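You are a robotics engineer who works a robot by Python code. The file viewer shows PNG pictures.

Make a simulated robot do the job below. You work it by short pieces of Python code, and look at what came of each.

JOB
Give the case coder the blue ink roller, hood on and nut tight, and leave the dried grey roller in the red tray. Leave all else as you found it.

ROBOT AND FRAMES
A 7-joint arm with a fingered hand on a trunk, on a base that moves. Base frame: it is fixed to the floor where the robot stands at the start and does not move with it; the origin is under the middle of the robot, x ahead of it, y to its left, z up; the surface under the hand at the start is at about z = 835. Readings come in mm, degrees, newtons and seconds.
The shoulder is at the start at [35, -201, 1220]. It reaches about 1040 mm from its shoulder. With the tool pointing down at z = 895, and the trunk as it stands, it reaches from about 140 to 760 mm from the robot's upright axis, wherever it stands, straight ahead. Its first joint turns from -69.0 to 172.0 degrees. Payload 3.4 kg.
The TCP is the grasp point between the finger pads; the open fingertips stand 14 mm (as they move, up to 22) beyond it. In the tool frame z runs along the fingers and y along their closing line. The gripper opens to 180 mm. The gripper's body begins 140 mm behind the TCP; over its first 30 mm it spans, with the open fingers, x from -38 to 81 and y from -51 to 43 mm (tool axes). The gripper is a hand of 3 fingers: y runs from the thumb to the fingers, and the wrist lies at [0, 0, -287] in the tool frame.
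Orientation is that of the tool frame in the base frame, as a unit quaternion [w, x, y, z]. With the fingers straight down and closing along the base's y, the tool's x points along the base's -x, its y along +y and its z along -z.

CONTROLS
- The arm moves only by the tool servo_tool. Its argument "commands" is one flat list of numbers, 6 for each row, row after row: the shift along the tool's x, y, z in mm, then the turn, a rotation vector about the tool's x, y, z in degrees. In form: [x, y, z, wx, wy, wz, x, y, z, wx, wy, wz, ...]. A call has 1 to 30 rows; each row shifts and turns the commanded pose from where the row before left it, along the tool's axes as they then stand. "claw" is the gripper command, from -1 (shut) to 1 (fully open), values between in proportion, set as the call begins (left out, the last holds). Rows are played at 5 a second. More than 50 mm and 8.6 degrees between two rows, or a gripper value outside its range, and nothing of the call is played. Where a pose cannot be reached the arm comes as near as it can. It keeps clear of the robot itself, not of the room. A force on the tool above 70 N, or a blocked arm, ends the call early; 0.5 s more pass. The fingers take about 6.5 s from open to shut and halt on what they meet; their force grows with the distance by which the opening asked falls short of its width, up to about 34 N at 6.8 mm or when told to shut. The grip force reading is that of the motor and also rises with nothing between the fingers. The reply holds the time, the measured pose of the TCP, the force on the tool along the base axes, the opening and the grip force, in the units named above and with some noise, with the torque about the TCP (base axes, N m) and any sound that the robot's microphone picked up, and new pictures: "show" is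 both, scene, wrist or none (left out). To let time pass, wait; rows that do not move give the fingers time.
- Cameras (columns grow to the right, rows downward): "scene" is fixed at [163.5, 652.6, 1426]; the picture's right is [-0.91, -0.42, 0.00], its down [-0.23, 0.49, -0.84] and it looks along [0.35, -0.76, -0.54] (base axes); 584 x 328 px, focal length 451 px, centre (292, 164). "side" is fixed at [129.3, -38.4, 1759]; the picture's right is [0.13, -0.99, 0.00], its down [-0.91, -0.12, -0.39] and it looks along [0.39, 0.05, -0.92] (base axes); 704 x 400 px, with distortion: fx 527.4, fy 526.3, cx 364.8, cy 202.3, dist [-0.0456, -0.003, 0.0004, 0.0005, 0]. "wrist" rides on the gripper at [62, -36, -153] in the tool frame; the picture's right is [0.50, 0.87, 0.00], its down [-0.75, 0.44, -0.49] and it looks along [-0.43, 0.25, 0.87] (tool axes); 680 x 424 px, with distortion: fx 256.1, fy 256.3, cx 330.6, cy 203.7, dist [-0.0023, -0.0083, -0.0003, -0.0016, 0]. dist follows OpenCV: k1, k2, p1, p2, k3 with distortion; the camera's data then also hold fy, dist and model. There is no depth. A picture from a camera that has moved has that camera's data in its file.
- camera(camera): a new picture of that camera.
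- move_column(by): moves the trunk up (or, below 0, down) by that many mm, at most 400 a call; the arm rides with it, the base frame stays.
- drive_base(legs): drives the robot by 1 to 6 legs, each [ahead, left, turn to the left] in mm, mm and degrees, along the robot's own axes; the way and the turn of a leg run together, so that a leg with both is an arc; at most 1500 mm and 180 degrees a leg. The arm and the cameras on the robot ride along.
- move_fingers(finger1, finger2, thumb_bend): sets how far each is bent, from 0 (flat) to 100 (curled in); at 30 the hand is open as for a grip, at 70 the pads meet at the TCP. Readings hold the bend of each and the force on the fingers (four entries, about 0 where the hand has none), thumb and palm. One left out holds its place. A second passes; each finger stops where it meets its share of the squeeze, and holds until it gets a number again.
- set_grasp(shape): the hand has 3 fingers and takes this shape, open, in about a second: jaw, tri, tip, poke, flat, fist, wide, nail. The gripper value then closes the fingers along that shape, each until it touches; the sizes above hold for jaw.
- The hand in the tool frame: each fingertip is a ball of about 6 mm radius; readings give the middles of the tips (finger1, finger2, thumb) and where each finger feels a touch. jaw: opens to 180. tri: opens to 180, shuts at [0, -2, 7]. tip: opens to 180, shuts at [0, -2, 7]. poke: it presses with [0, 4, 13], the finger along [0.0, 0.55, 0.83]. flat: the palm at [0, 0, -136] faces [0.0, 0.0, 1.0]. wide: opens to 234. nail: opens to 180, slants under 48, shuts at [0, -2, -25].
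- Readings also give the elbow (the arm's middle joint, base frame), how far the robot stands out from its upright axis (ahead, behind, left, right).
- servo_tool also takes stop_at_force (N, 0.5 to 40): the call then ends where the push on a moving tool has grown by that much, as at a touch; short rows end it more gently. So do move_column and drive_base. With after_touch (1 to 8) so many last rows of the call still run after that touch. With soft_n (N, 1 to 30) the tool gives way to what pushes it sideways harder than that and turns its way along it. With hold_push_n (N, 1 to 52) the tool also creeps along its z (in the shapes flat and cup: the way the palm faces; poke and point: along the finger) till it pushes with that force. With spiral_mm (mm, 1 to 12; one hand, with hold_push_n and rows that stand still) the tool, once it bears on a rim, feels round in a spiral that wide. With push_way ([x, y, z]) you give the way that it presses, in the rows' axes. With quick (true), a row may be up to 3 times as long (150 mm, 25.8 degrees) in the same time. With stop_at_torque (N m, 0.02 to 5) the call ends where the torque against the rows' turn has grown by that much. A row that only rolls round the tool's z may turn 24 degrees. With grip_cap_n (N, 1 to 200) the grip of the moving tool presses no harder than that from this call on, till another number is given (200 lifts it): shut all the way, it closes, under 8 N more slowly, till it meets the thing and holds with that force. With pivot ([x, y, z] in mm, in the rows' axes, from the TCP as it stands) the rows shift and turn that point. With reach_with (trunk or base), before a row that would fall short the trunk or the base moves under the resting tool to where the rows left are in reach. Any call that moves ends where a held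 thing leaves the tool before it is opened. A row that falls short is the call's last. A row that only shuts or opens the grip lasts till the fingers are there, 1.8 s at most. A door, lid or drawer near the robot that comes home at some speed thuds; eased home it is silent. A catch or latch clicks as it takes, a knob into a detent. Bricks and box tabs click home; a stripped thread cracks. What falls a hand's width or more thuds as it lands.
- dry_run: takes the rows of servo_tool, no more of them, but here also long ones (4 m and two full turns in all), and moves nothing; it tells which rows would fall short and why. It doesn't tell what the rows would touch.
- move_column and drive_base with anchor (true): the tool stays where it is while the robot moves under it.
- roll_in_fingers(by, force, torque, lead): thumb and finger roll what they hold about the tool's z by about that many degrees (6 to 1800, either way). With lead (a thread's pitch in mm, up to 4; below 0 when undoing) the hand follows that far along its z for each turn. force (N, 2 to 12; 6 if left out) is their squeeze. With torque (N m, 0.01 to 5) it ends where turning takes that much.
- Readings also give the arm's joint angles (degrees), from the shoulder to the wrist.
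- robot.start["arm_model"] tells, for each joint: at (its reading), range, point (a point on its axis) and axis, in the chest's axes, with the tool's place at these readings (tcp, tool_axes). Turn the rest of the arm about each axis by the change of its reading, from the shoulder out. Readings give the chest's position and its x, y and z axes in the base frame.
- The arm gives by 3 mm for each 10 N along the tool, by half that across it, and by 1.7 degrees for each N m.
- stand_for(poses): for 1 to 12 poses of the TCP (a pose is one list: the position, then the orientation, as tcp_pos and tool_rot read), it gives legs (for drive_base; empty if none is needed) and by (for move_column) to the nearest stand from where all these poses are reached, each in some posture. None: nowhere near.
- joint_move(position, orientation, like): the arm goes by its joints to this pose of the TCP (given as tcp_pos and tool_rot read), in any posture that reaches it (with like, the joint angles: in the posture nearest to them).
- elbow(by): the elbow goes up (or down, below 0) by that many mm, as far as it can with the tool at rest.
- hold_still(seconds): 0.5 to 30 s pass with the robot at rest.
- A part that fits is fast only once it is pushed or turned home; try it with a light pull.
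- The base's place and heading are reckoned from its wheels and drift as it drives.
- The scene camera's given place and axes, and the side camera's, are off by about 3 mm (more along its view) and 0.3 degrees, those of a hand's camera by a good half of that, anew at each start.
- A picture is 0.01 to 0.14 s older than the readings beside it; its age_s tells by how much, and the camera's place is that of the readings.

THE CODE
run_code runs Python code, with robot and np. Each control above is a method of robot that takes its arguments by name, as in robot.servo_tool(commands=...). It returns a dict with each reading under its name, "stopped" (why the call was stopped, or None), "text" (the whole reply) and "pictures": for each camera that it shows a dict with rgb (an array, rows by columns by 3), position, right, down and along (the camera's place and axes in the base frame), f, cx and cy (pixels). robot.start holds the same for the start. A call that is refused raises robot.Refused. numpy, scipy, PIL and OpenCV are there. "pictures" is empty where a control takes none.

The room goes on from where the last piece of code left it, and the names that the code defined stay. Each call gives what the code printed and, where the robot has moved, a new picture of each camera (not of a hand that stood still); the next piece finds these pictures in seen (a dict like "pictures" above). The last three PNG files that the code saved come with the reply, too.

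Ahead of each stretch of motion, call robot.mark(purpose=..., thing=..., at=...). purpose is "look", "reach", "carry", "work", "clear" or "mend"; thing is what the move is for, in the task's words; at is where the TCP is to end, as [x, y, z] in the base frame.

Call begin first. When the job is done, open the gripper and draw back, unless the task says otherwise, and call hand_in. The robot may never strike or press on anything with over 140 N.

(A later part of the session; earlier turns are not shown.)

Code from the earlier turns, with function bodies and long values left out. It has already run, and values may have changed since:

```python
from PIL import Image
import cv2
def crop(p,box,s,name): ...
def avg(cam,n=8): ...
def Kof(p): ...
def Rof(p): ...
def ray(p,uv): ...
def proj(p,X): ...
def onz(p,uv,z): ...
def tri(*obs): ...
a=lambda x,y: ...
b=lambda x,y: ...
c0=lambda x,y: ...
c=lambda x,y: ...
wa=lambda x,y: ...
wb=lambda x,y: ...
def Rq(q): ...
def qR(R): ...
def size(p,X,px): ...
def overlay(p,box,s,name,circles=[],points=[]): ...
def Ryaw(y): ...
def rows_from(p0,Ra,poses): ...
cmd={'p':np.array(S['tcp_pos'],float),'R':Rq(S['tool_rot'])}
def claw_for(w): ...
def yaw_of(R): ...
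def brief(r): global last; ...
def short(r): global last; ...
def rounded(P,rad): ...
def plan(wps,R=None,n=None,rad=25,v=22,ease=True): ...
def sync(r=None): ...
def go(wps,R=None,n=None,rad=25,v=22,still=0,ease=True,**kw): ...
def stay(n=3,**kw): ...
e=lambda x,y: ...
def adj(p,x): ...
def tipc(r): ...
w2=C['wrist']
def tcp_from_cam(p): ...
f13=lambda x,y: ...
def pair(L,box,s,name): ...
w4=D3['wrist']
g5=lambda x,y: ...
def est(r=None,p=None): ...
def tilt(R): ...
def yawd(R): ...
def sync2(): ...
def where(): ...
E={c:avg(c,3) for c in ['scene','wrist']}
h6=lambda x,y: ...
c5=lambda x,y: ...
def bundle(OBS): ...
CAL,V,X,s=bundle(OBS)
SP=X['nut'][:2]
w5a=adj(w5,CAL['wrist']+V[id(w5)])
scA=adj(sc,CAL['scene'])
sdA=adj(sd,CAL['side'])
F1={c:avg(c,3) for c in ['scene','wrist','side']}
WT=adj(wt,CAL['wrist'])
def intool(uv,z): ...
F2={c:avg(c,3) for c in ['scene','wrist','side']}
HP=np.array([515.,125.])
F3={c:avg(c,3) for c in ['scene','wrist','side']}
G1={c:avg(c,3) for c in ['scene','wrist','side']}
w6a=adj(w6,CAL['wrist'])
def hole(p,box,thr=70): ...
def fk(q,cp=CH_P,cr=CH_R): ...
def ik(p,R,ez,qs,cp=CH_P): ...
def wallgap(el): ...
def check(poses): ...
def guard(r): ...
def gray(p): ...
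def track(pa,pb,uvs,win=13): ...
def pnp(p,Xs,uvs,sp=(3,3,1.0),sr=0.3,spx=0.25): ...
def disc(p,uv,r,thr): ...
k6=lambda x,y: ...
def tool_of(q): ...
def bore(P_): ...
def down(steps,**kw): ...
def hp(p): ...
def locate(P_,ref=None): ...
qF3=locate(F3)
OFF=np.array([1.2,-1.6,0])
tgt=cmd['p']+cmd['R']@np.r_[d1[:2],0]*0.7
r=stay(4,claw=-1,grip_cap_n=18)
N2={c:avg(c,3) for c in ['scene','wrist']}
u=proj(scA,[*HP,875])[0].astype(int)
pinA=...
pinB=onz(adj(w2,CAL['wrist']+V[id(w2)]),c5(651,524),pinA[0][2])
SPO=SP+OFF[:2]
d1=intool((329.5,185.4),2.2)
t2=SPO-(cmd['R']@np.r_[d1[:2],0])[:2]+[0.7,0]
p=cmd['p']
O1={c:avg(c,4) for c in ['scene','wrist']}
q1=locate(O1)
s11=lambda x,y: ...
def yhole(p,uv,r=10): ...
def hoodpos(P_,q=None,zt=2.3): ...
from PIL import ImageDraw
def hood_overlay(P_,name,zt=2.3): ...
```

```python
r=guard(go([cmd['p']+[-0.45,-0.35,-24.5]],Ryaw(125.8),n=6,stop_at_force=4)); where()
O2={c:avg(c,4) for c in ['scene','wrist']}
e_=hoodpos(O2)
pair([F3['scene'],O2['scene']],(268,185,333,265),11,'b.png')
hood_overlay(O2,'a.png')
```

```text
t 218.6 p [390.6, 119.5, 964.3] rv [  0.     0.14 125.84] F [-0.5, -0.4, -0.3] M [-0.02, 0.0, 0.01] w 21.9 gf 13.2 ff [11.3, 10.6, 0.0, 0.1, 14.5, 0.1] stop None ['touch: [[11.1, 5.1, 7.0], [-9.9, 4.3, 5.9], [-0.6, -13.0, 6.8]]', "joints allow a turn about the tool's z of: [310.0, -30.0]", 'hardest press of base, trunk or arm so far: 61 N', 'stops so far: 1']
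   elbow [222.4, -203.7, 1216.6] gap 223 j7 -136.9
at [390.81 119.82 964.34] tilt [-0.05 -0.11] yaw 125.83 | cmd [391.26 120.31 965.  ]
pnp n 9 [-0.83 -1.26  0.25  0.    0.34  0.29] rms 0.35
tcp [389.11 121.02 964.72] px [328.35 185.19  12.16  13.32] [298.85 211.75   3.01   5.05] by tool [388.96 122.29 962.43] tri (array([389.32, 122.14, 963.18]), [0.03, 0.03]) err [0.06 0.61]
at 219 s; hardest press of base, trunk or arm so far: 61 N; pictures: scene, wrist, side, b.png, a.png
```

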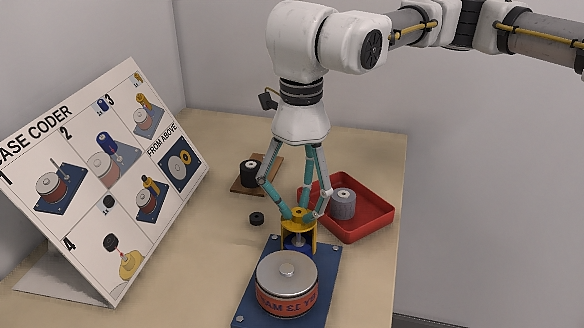

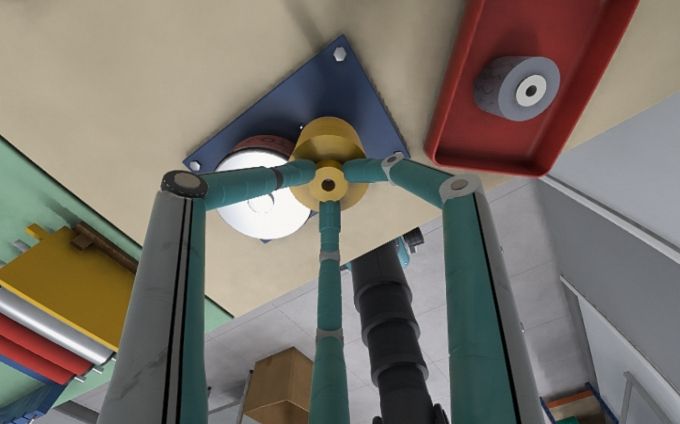

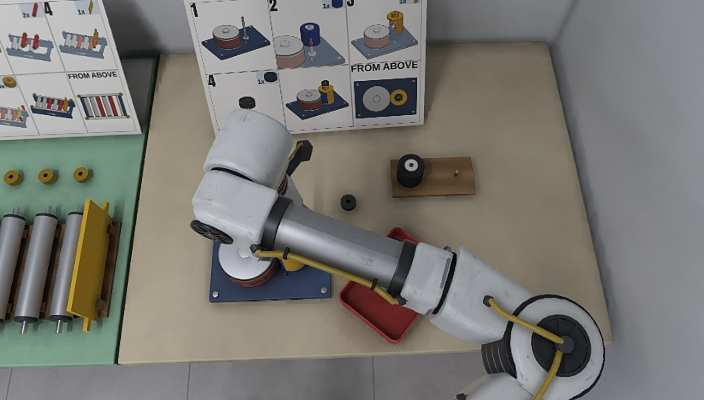

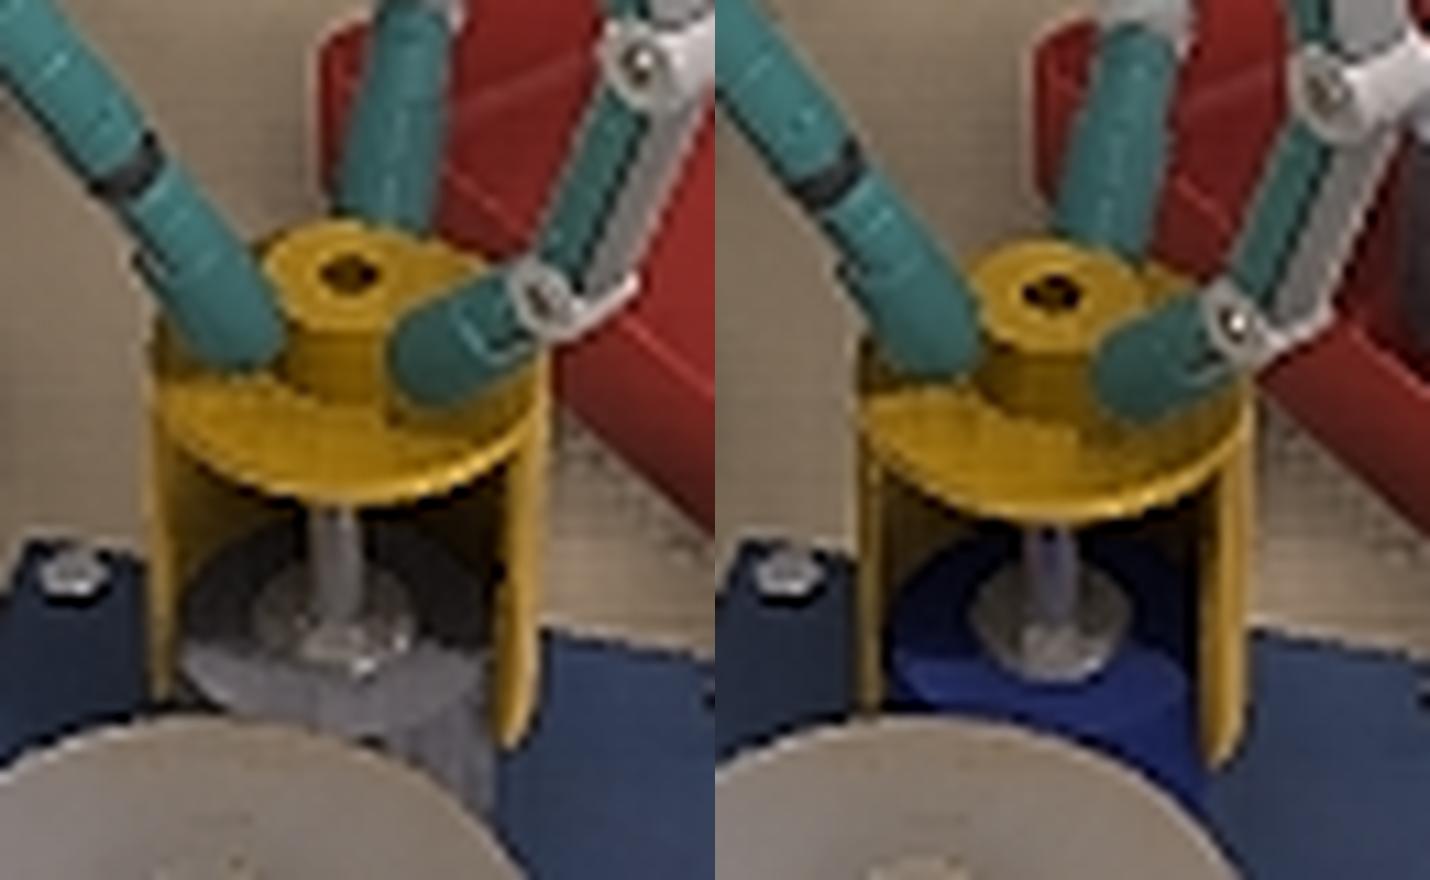

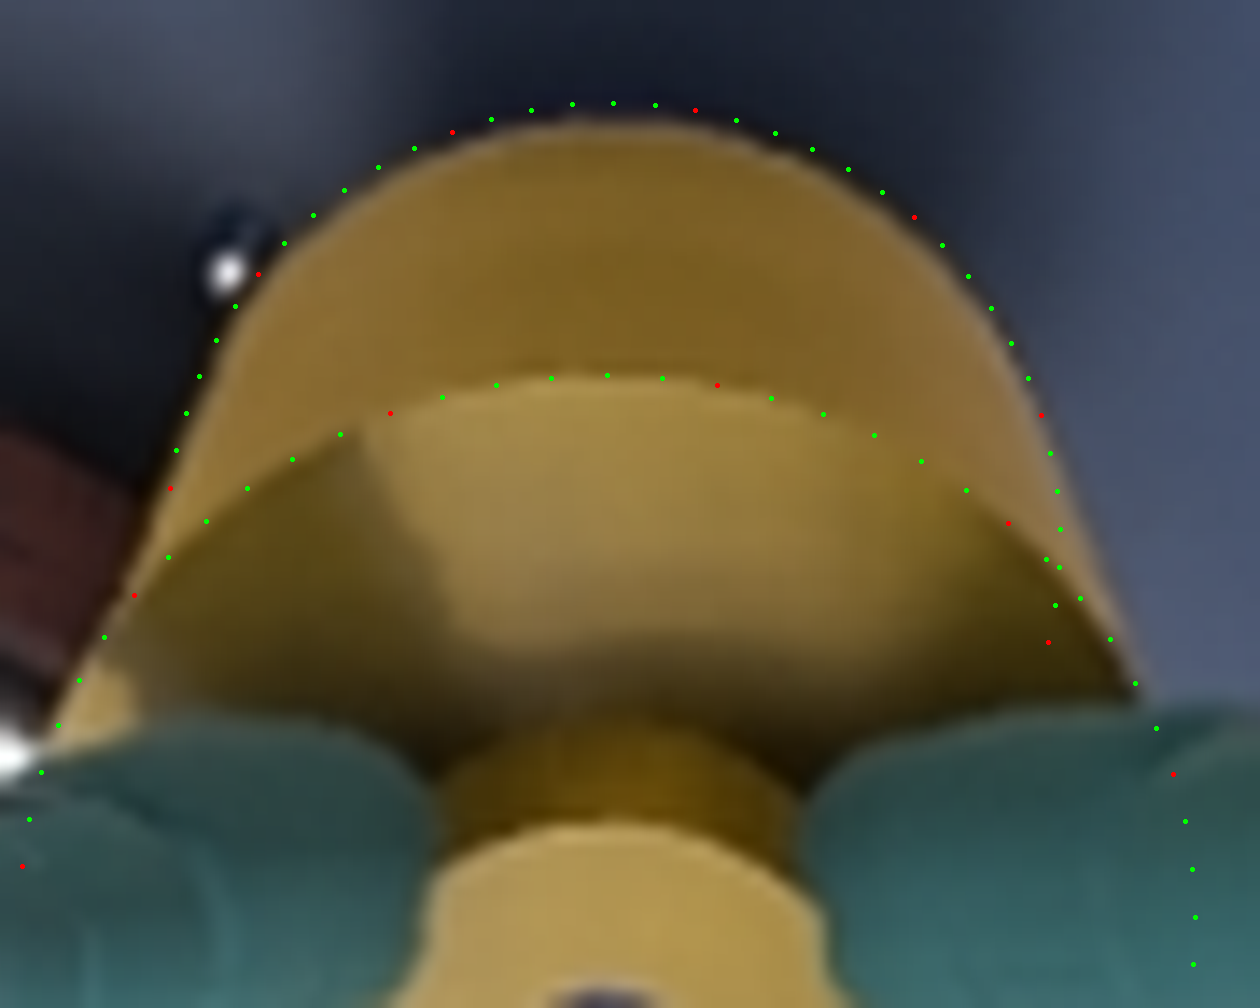

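```python
b_=onz(scA,s11(503,767),882.3); d=b_[:2]-[388.8,122.3]; print(b_,np.linalg.norm(d),np.degrees(np.arctan2(d[1],d[0]))%360)
pair([F3['wrist'],O2['wrist']],(315,170,345,200),20,'a.png')
O2['side']=avg('side',4)
overlay(adj(O2['side'],CAL['side']),(262,232,322,292),18,'b.png',circles=[([*SP,882.3],30)],points=[pinB])
def boost(p): 
    q=dict(p); q['rgb']=(255*(p['rgb']/255.)**0.55).astype(np.uint8); return q
pair([boost(F3['wrist']),boost(O1['wrist']),boost(O2['wrist'])],(285,112,320,168),13,'c.png')
```

```text
[359.51 125.38 882.3 ] 29.45087874928419 173.98771241446548
at 219 s; hardest press of base, trunk or arm so far: 61 N; pictures: a.png, b.png, c.png
```

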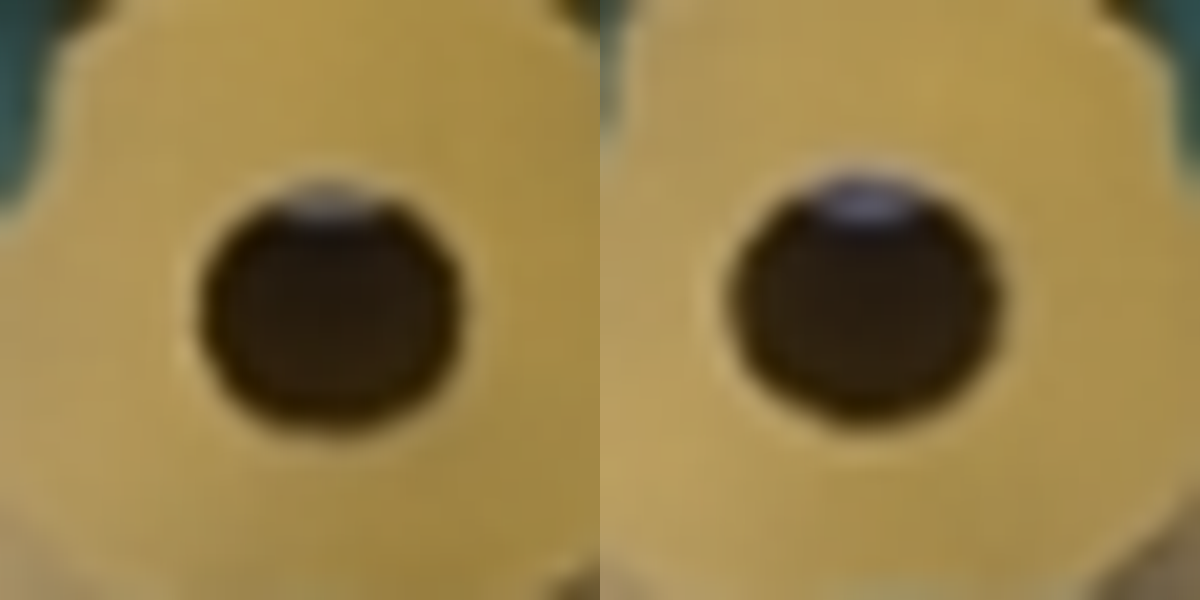

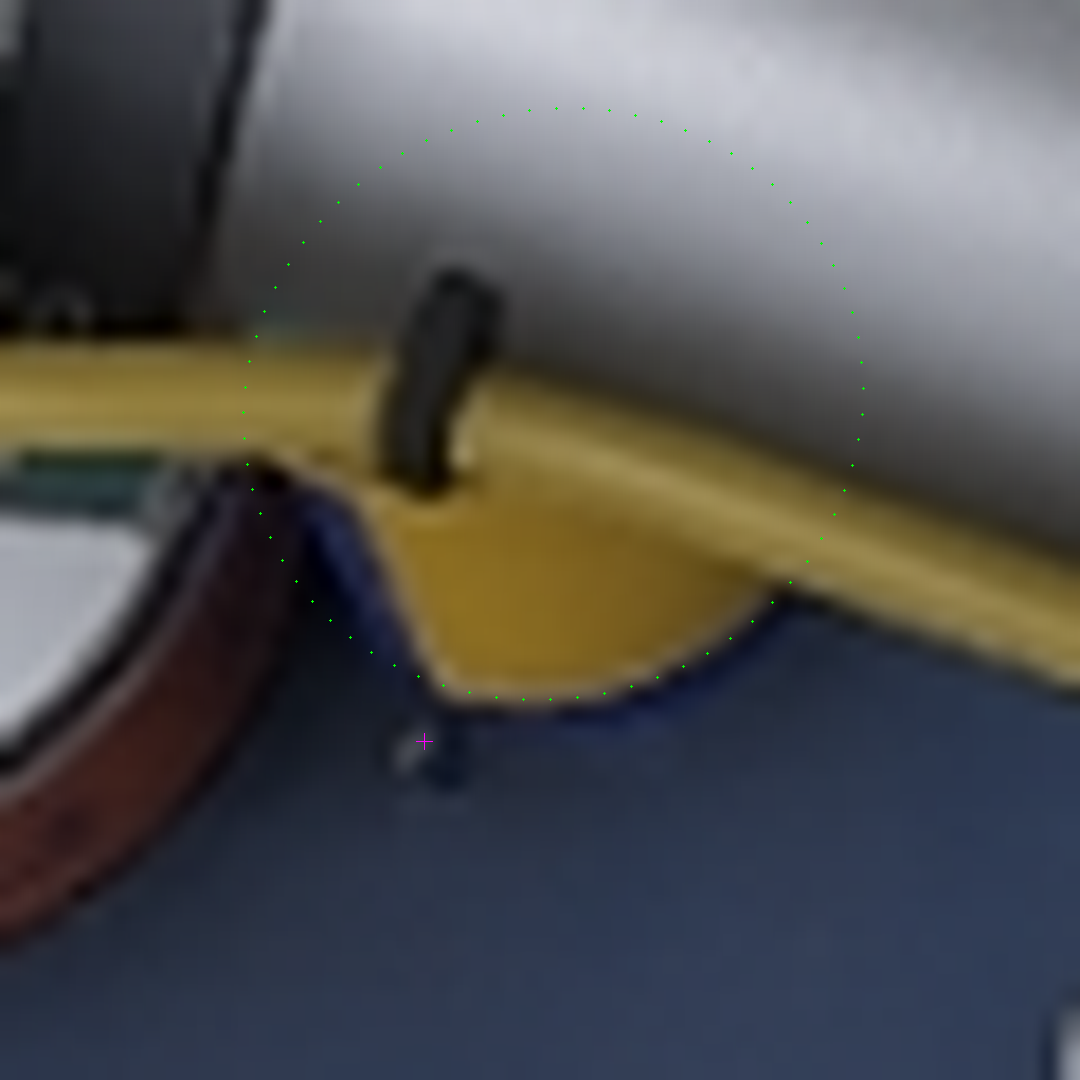

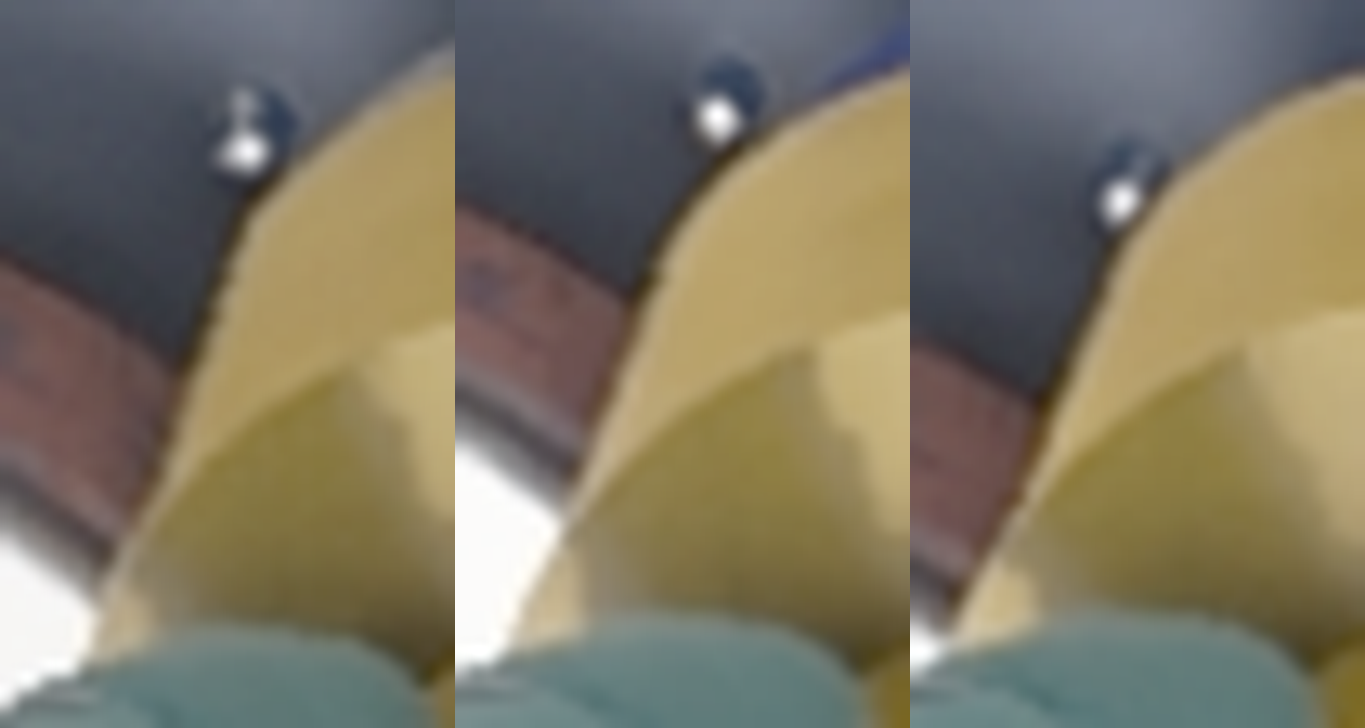

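```python
for nm,uv,z,c_ in [('now',(262+443/18,232+692/18),882.3,[388.7,122.4]),('start',(262+503/18,222+968/18),847,SP),('pinB top',(262+420/18,232+748/18),857,SP),('pinB foot',(262+440/18,232+765/18),847,SP)]:
    b_=onz(sdA,uv,z); d=b_[:2]-c_; print(nm,b_,np.linalg.norm(d),np.degrees(np.arctan2(d[1],d[0]))%360)
b_=onz(adj(w4,CAL['wrist']+V[id(w4)]),g5(866,457),847); d=b_[:2]-SP; print('end A at start',np.linalg.norm(d),np.degrees(np.arctan2(d[1],d[0]))%360)
```

```text
now [359.05 127.95 882.3 ] 30.16615897683544 169.39258075310192
start [359.41 126.87 847.  ] 30.061061551497186 172.26062104126459
pinB top [359.79 133.91 857.  ] 31.434686908867395 159.34990240457765
pinB foot [360.89 133.51 847.  ] 30.25703338568062 159.3118977710449
end A at start 30.04014506614702 31.19470465070621
at 219 s; hardest press of base, trunk or arm so far: 61 N; pictures: none, as the robot has not moved
```

```python
p0=cmd['p'].copy()
poses=[(p0+[0.1,0.45,-dz],cmd['R']) for dz in np.cumsum([1,1.2,1.5,2,3,3,2.5,1.5,1.5,1.5,2,3,3,3,2,1.5,1.5,1.5,1.5,1.5])]
r=robot.servo_tool(commands=rows_from(cmd['p'],cmd['R'],poses),stop_at_force=3.5); cmd['p']=poses[-1][0]; guard(short(r)); where()
O3={c:avg(c,4) for c in ['scene','wrist','side']}
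pair([F2['wrist'],O3['wrist']],(280,105,380,220),7,'a.png')
pair([F2['scene'],O3['scene']],(268,190,333,270),11,'b.png')
```

```text
t 221.5 p [389.8, 119.9, 947.3] rv [  0.14   0.14 125.9 ] F [-0.7, -0.2, 1.9] M [-0.05, -0.02, -0.03] w 22.0 gf 17.1 ff [15.2, 14.9, 0.1, 0.0, 19.1, 0.1] stop stopped in row 12: the force on the tool changed by as much as was asked; the commanded pose now lies on the row's line, as far along as the tool got ['touch: [[11.1, 5.2, 7.0], [-11.7, 4.6, 7.0], [0.4, -14.2, 7.1]]', "joints allow a turn about the tool's z of: [310.0, -30.0]", 'hardest press of base, trunk or arm so far: 61 N', 'stops so far: 1', "stopped in row 12: the force on the tool changed by as much as was asked; the commanded pose now lies on the row's line, as far along as the tool got"]
   elbow [224.1, -204.1, 1206.0] gap 223 j7 -137.0
at [390.34 119.92 946.58] tilt [-0.09 -0.1 ] yaw 125.9 | cmd [391.36 120.76 925.8 ]
at 221 s; hardest press of base, trunk or arm so far: 61 N; pictures: scene, wrist, side, a.png, b.png
```

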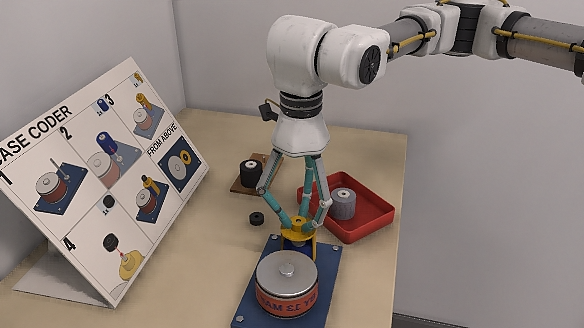

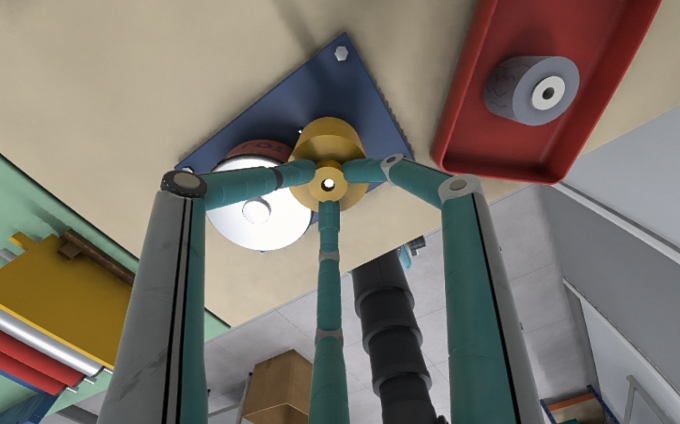

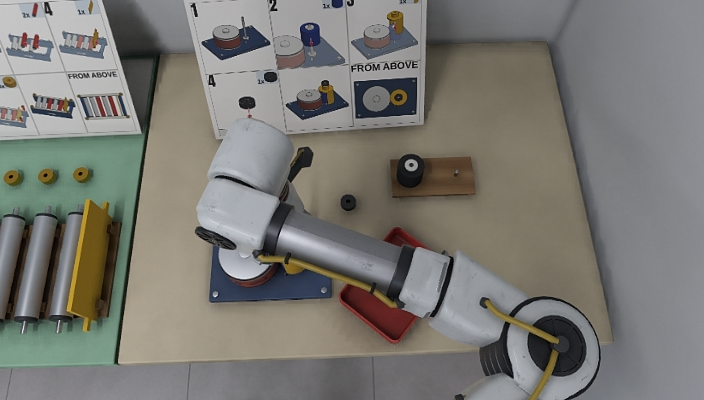

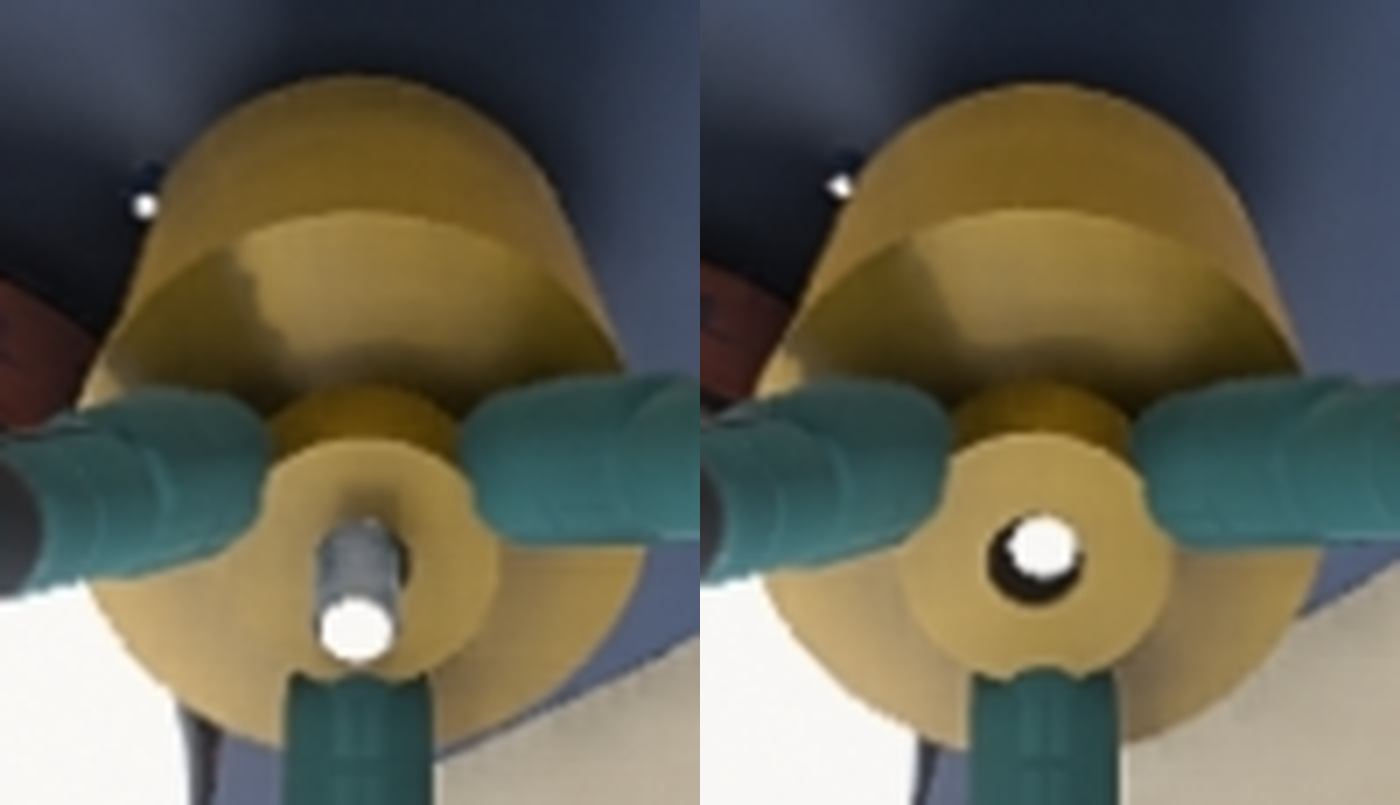

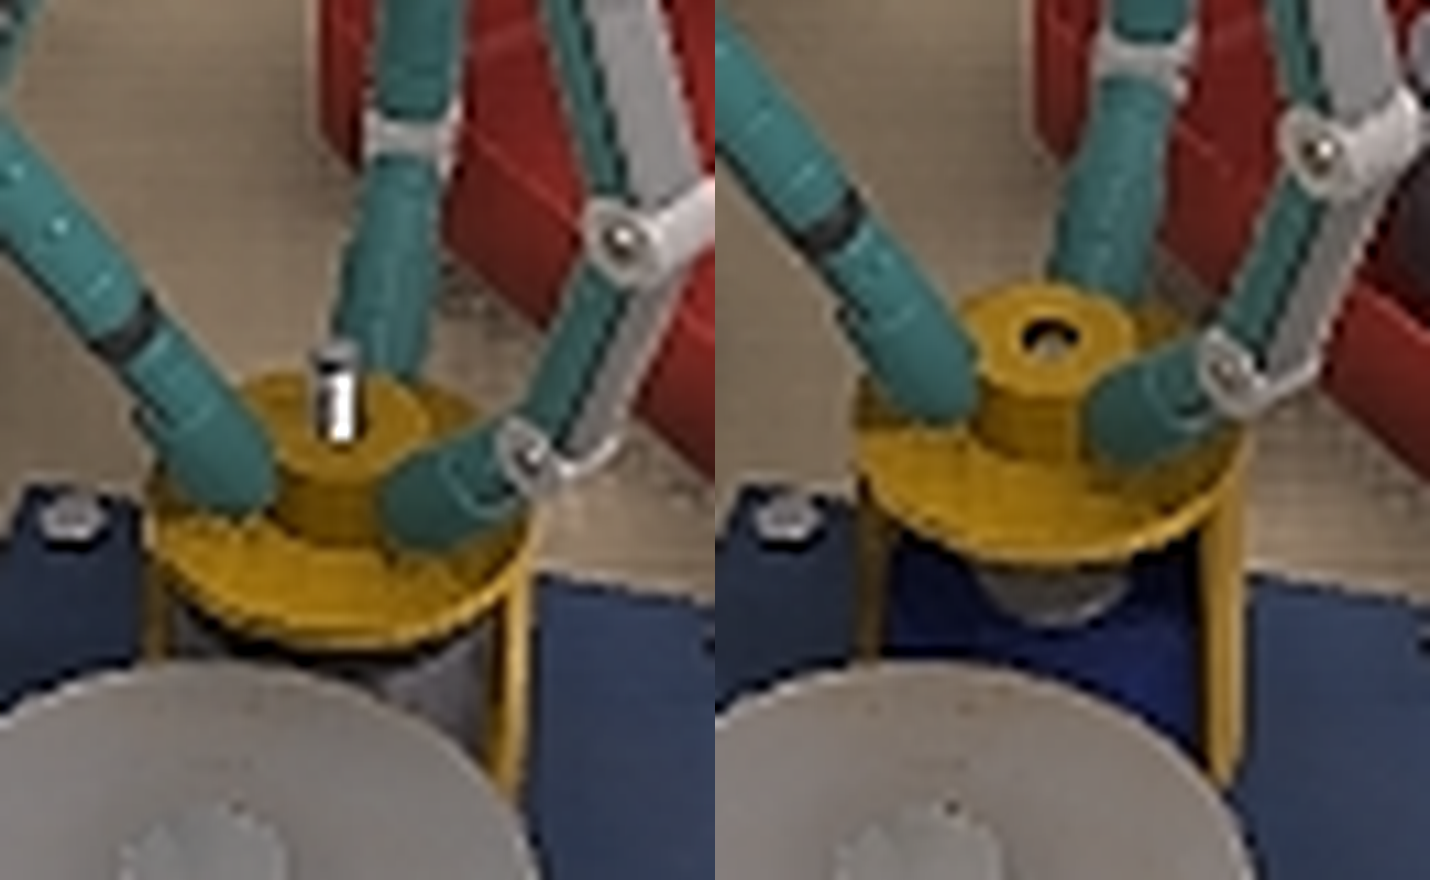

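```python
cmd['p']=np.array([390.4,120.1,946.7]); cmd['R']=Ryaw(125.9)
p0=cmd['p'].copy()
poses=[(p0+[-0.35,-0.75,-dz],cmd['R']) for dz in np.cumsum([-0.7,0.4,0.9,1.2,1.6,2,2,2,2,1.5,1.5,1.5,1.5,1.5,1.5])]
r=robot.servo_tool(commands=rows_from(cmd['p'],cmd['R'],poses),stop_at_force=3.5); cmd['p']=poses[-1][0]; guard(short(r)); where()
O4={c:avg(c,4) for c in ['scene','wrist','side']}
pair([F2['wrist'],O4['wrist']],(280,105,380,220),7,'a.png')
pair([F2['scene'],O4['scene']],(268,190,333,270),11,'b.png')
pair([E['side'],O4['side']],(267,240,322,285),13,'c.png')
```

```text
t 225.3 p [389.0, 119.0, 928.4] rv [  0.    0.  125.9] F [0.8, 0.1, 1.2] M [0.02, -0.04, -0.01] w 21.9 gf 17.4 ff [14.8, 14.7, 0.1, 0.1, 19.9, 0.0] stop stopped in row 15: the force on the tool changed by as much as was asked; the commanded pose now lies on the row's line, as far along as the tool got ['touch: [[10.8, 5.1, 7.0], [-11.0, 4.5, 6.3], [0.2, -14.3, 6.5]]', "joints allow a turn about the tool's z of: [310.0, -30.0]", 'hardest press of base, trunk or arm so far: 61 N', 'stops so far: 1', "stopped in row 15: the force on the tool changed by as much as was asked; the commanded pose now lies on the row's line, as far along as the tool got"]
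   elbow [220.5, -203.2, 1197.8] gap 224 j7 -137.1
at [389.82 119.56 928.46] tilt [ 0.03 -0.01] yaw 125.89 | cmd [390.05 119.35 926.3 ]
at 225 s; hardest press of base, trunk or arm so far: 61 N; pictures: scene, wrist, side, a.png, b.png, c.png
```

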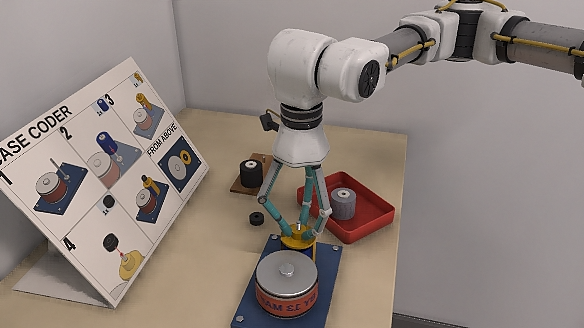

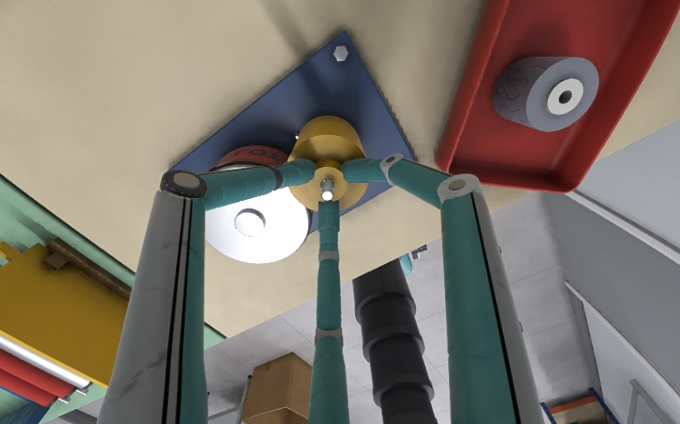

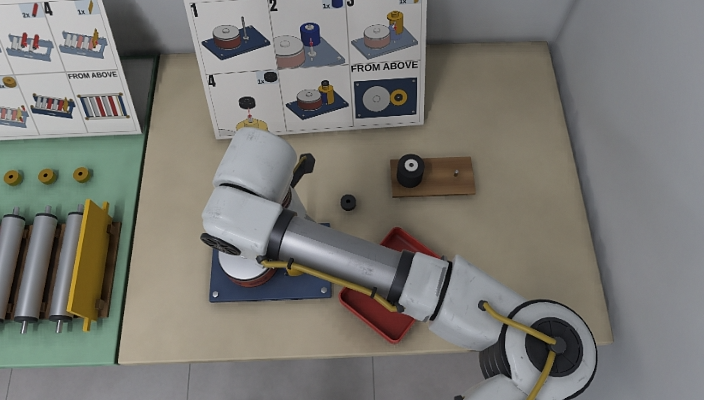

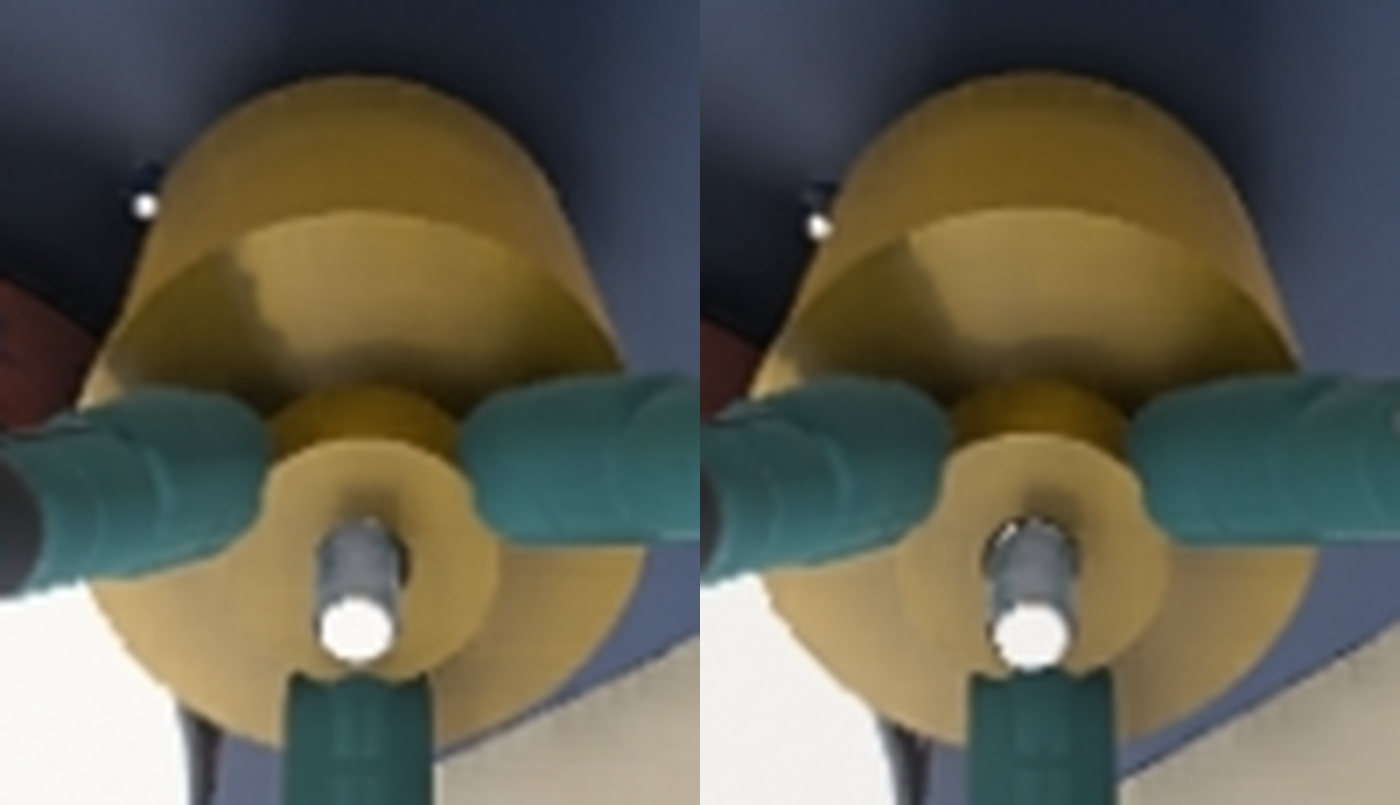

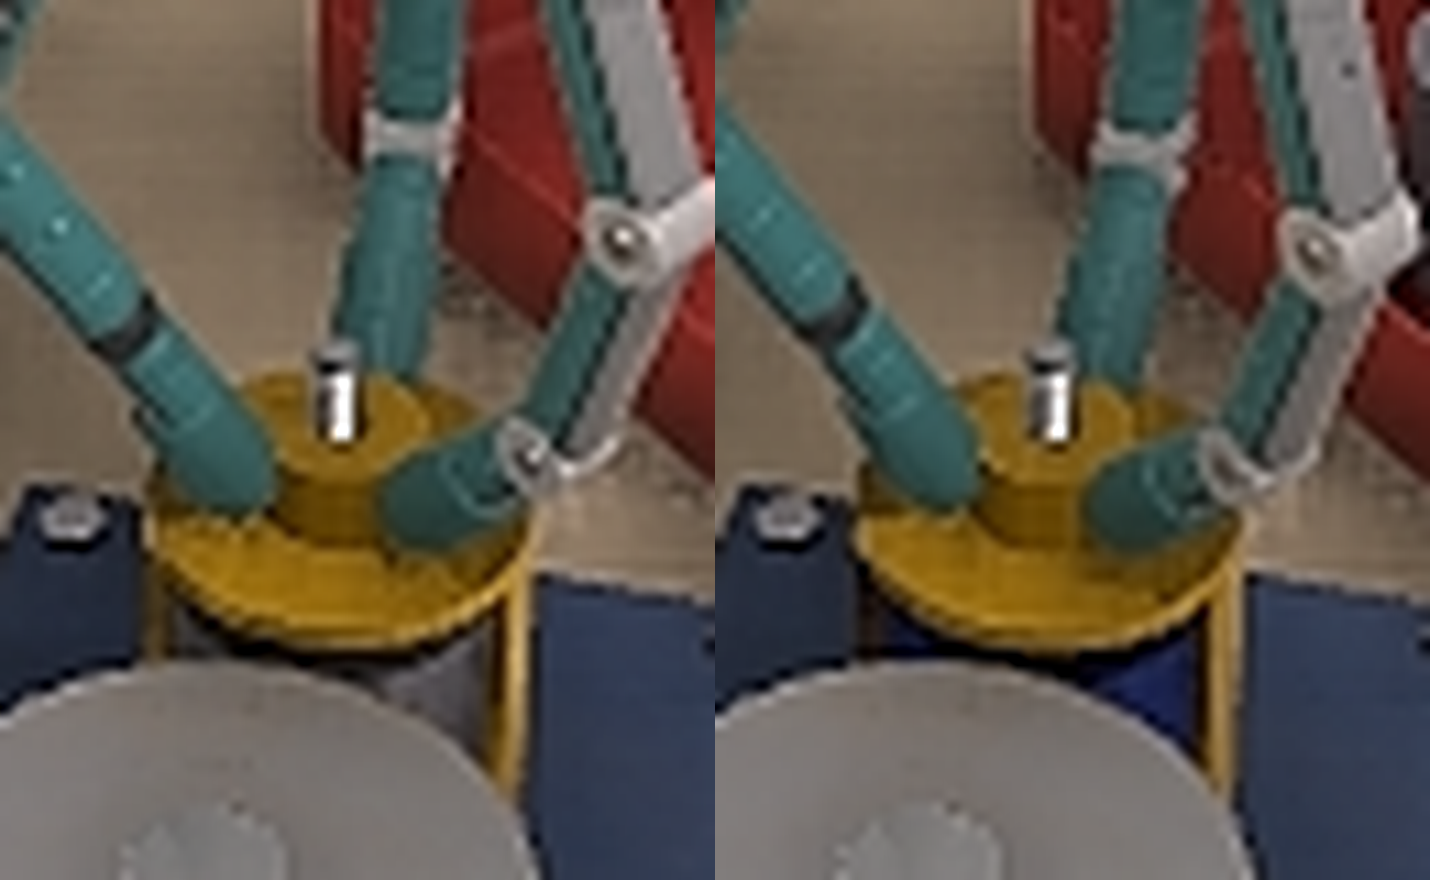

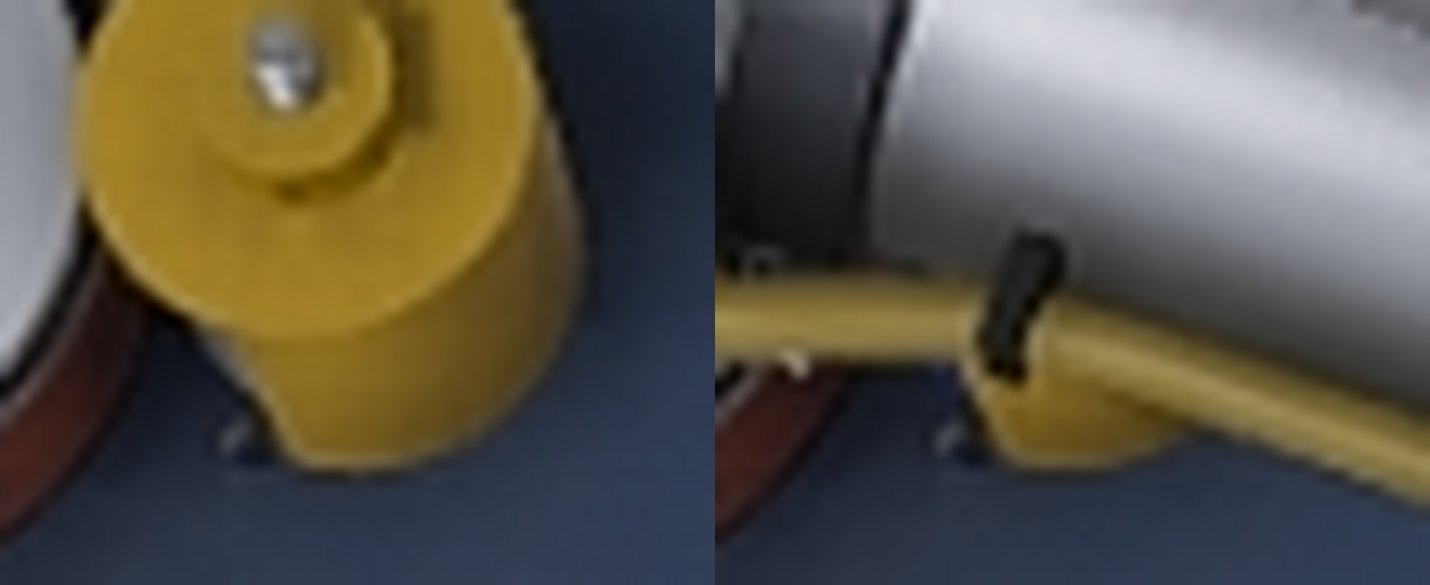

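```python
cmd['p']=np.array([389.9,119.45,928.4]); cmd['R']=Ryaw(125.9)
robot.mark(purpose='clear',thing='hood',at=[389.9,119.5,965])
guard(go([cmd['p']+[0,0,0.6]],n=3,claw=claw_for(44)))
NT=np.array([515.2,45.0,851])+OFF
robot.mark(purpose='reach',thing='nut',at=[float(v) for v in NT])
guard(go([[389.9,119.5,980],[*NT[:2],968],[*NT[:2],868]],Ryaw(122),n=16,rad=[20,60])); where()
P1={c:avg(c,3) for c in ['scene','wrist','side']}
pair([E['wrist'],P1['wrist']],(280,125,380,225),7,'a.png')
pair([E['scene'],P1['scene']],(272,210,326,264),13,'b.png')
crop(P1['wrist'],(220,210,420,424),5,'c.png')
print(hole(P1['wrist'],(316,160,346,190),25))
```

```text
t 226.9 p [388.8, 119.2, 928.9] rv [  0.     0.   125.84] F [0.3, 0.5, 0.2] M [-0.01, -0.03, 0.01] w 44.6 gf 0.0 ff [0.0, 0.1, 0.1, 0.0, 0.0, 0.0] stop None ["joints allow a turn about the tool's z of: [310.0, -30.0]", 'hardest press of base, trunk or arm so far: 61 N', 'stops so far: 1']
   elbow [220.5, -203.2, 1197.8] gap 224 j7 -137.1
t 230.7 p [516.4, 42.5, 868.0] rv [  0.    -0.28 121.69] F [0.6, -0.8, -0.9] M [-0.01, -0.02, 0.0] w 44.6 gf 0.0 ff [0.1, 0.0, 0.0, 0.0, 0.1, 0.0] stop None ["joints allow a turn about the tool's z of: [330.0, -10.0]", 'hardest press of base, trunk or arm so far: 61 N', 'stops so far: 1']
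   elbow [226.2, -188.4, 1176.6] gap 238 j7 -156.7
at [516.28  43.19 868.2 ] tilt [0.12 0.14] yaw 121.73 | cmd [516.4  43.4 868. ]
(array([332.42, 176.74]), np.int32(90))
at 231 s; hardest press of base, trunk or arm so far: 61 N; pictures: scene, wrist, side, a.png, b.png, c.png
```

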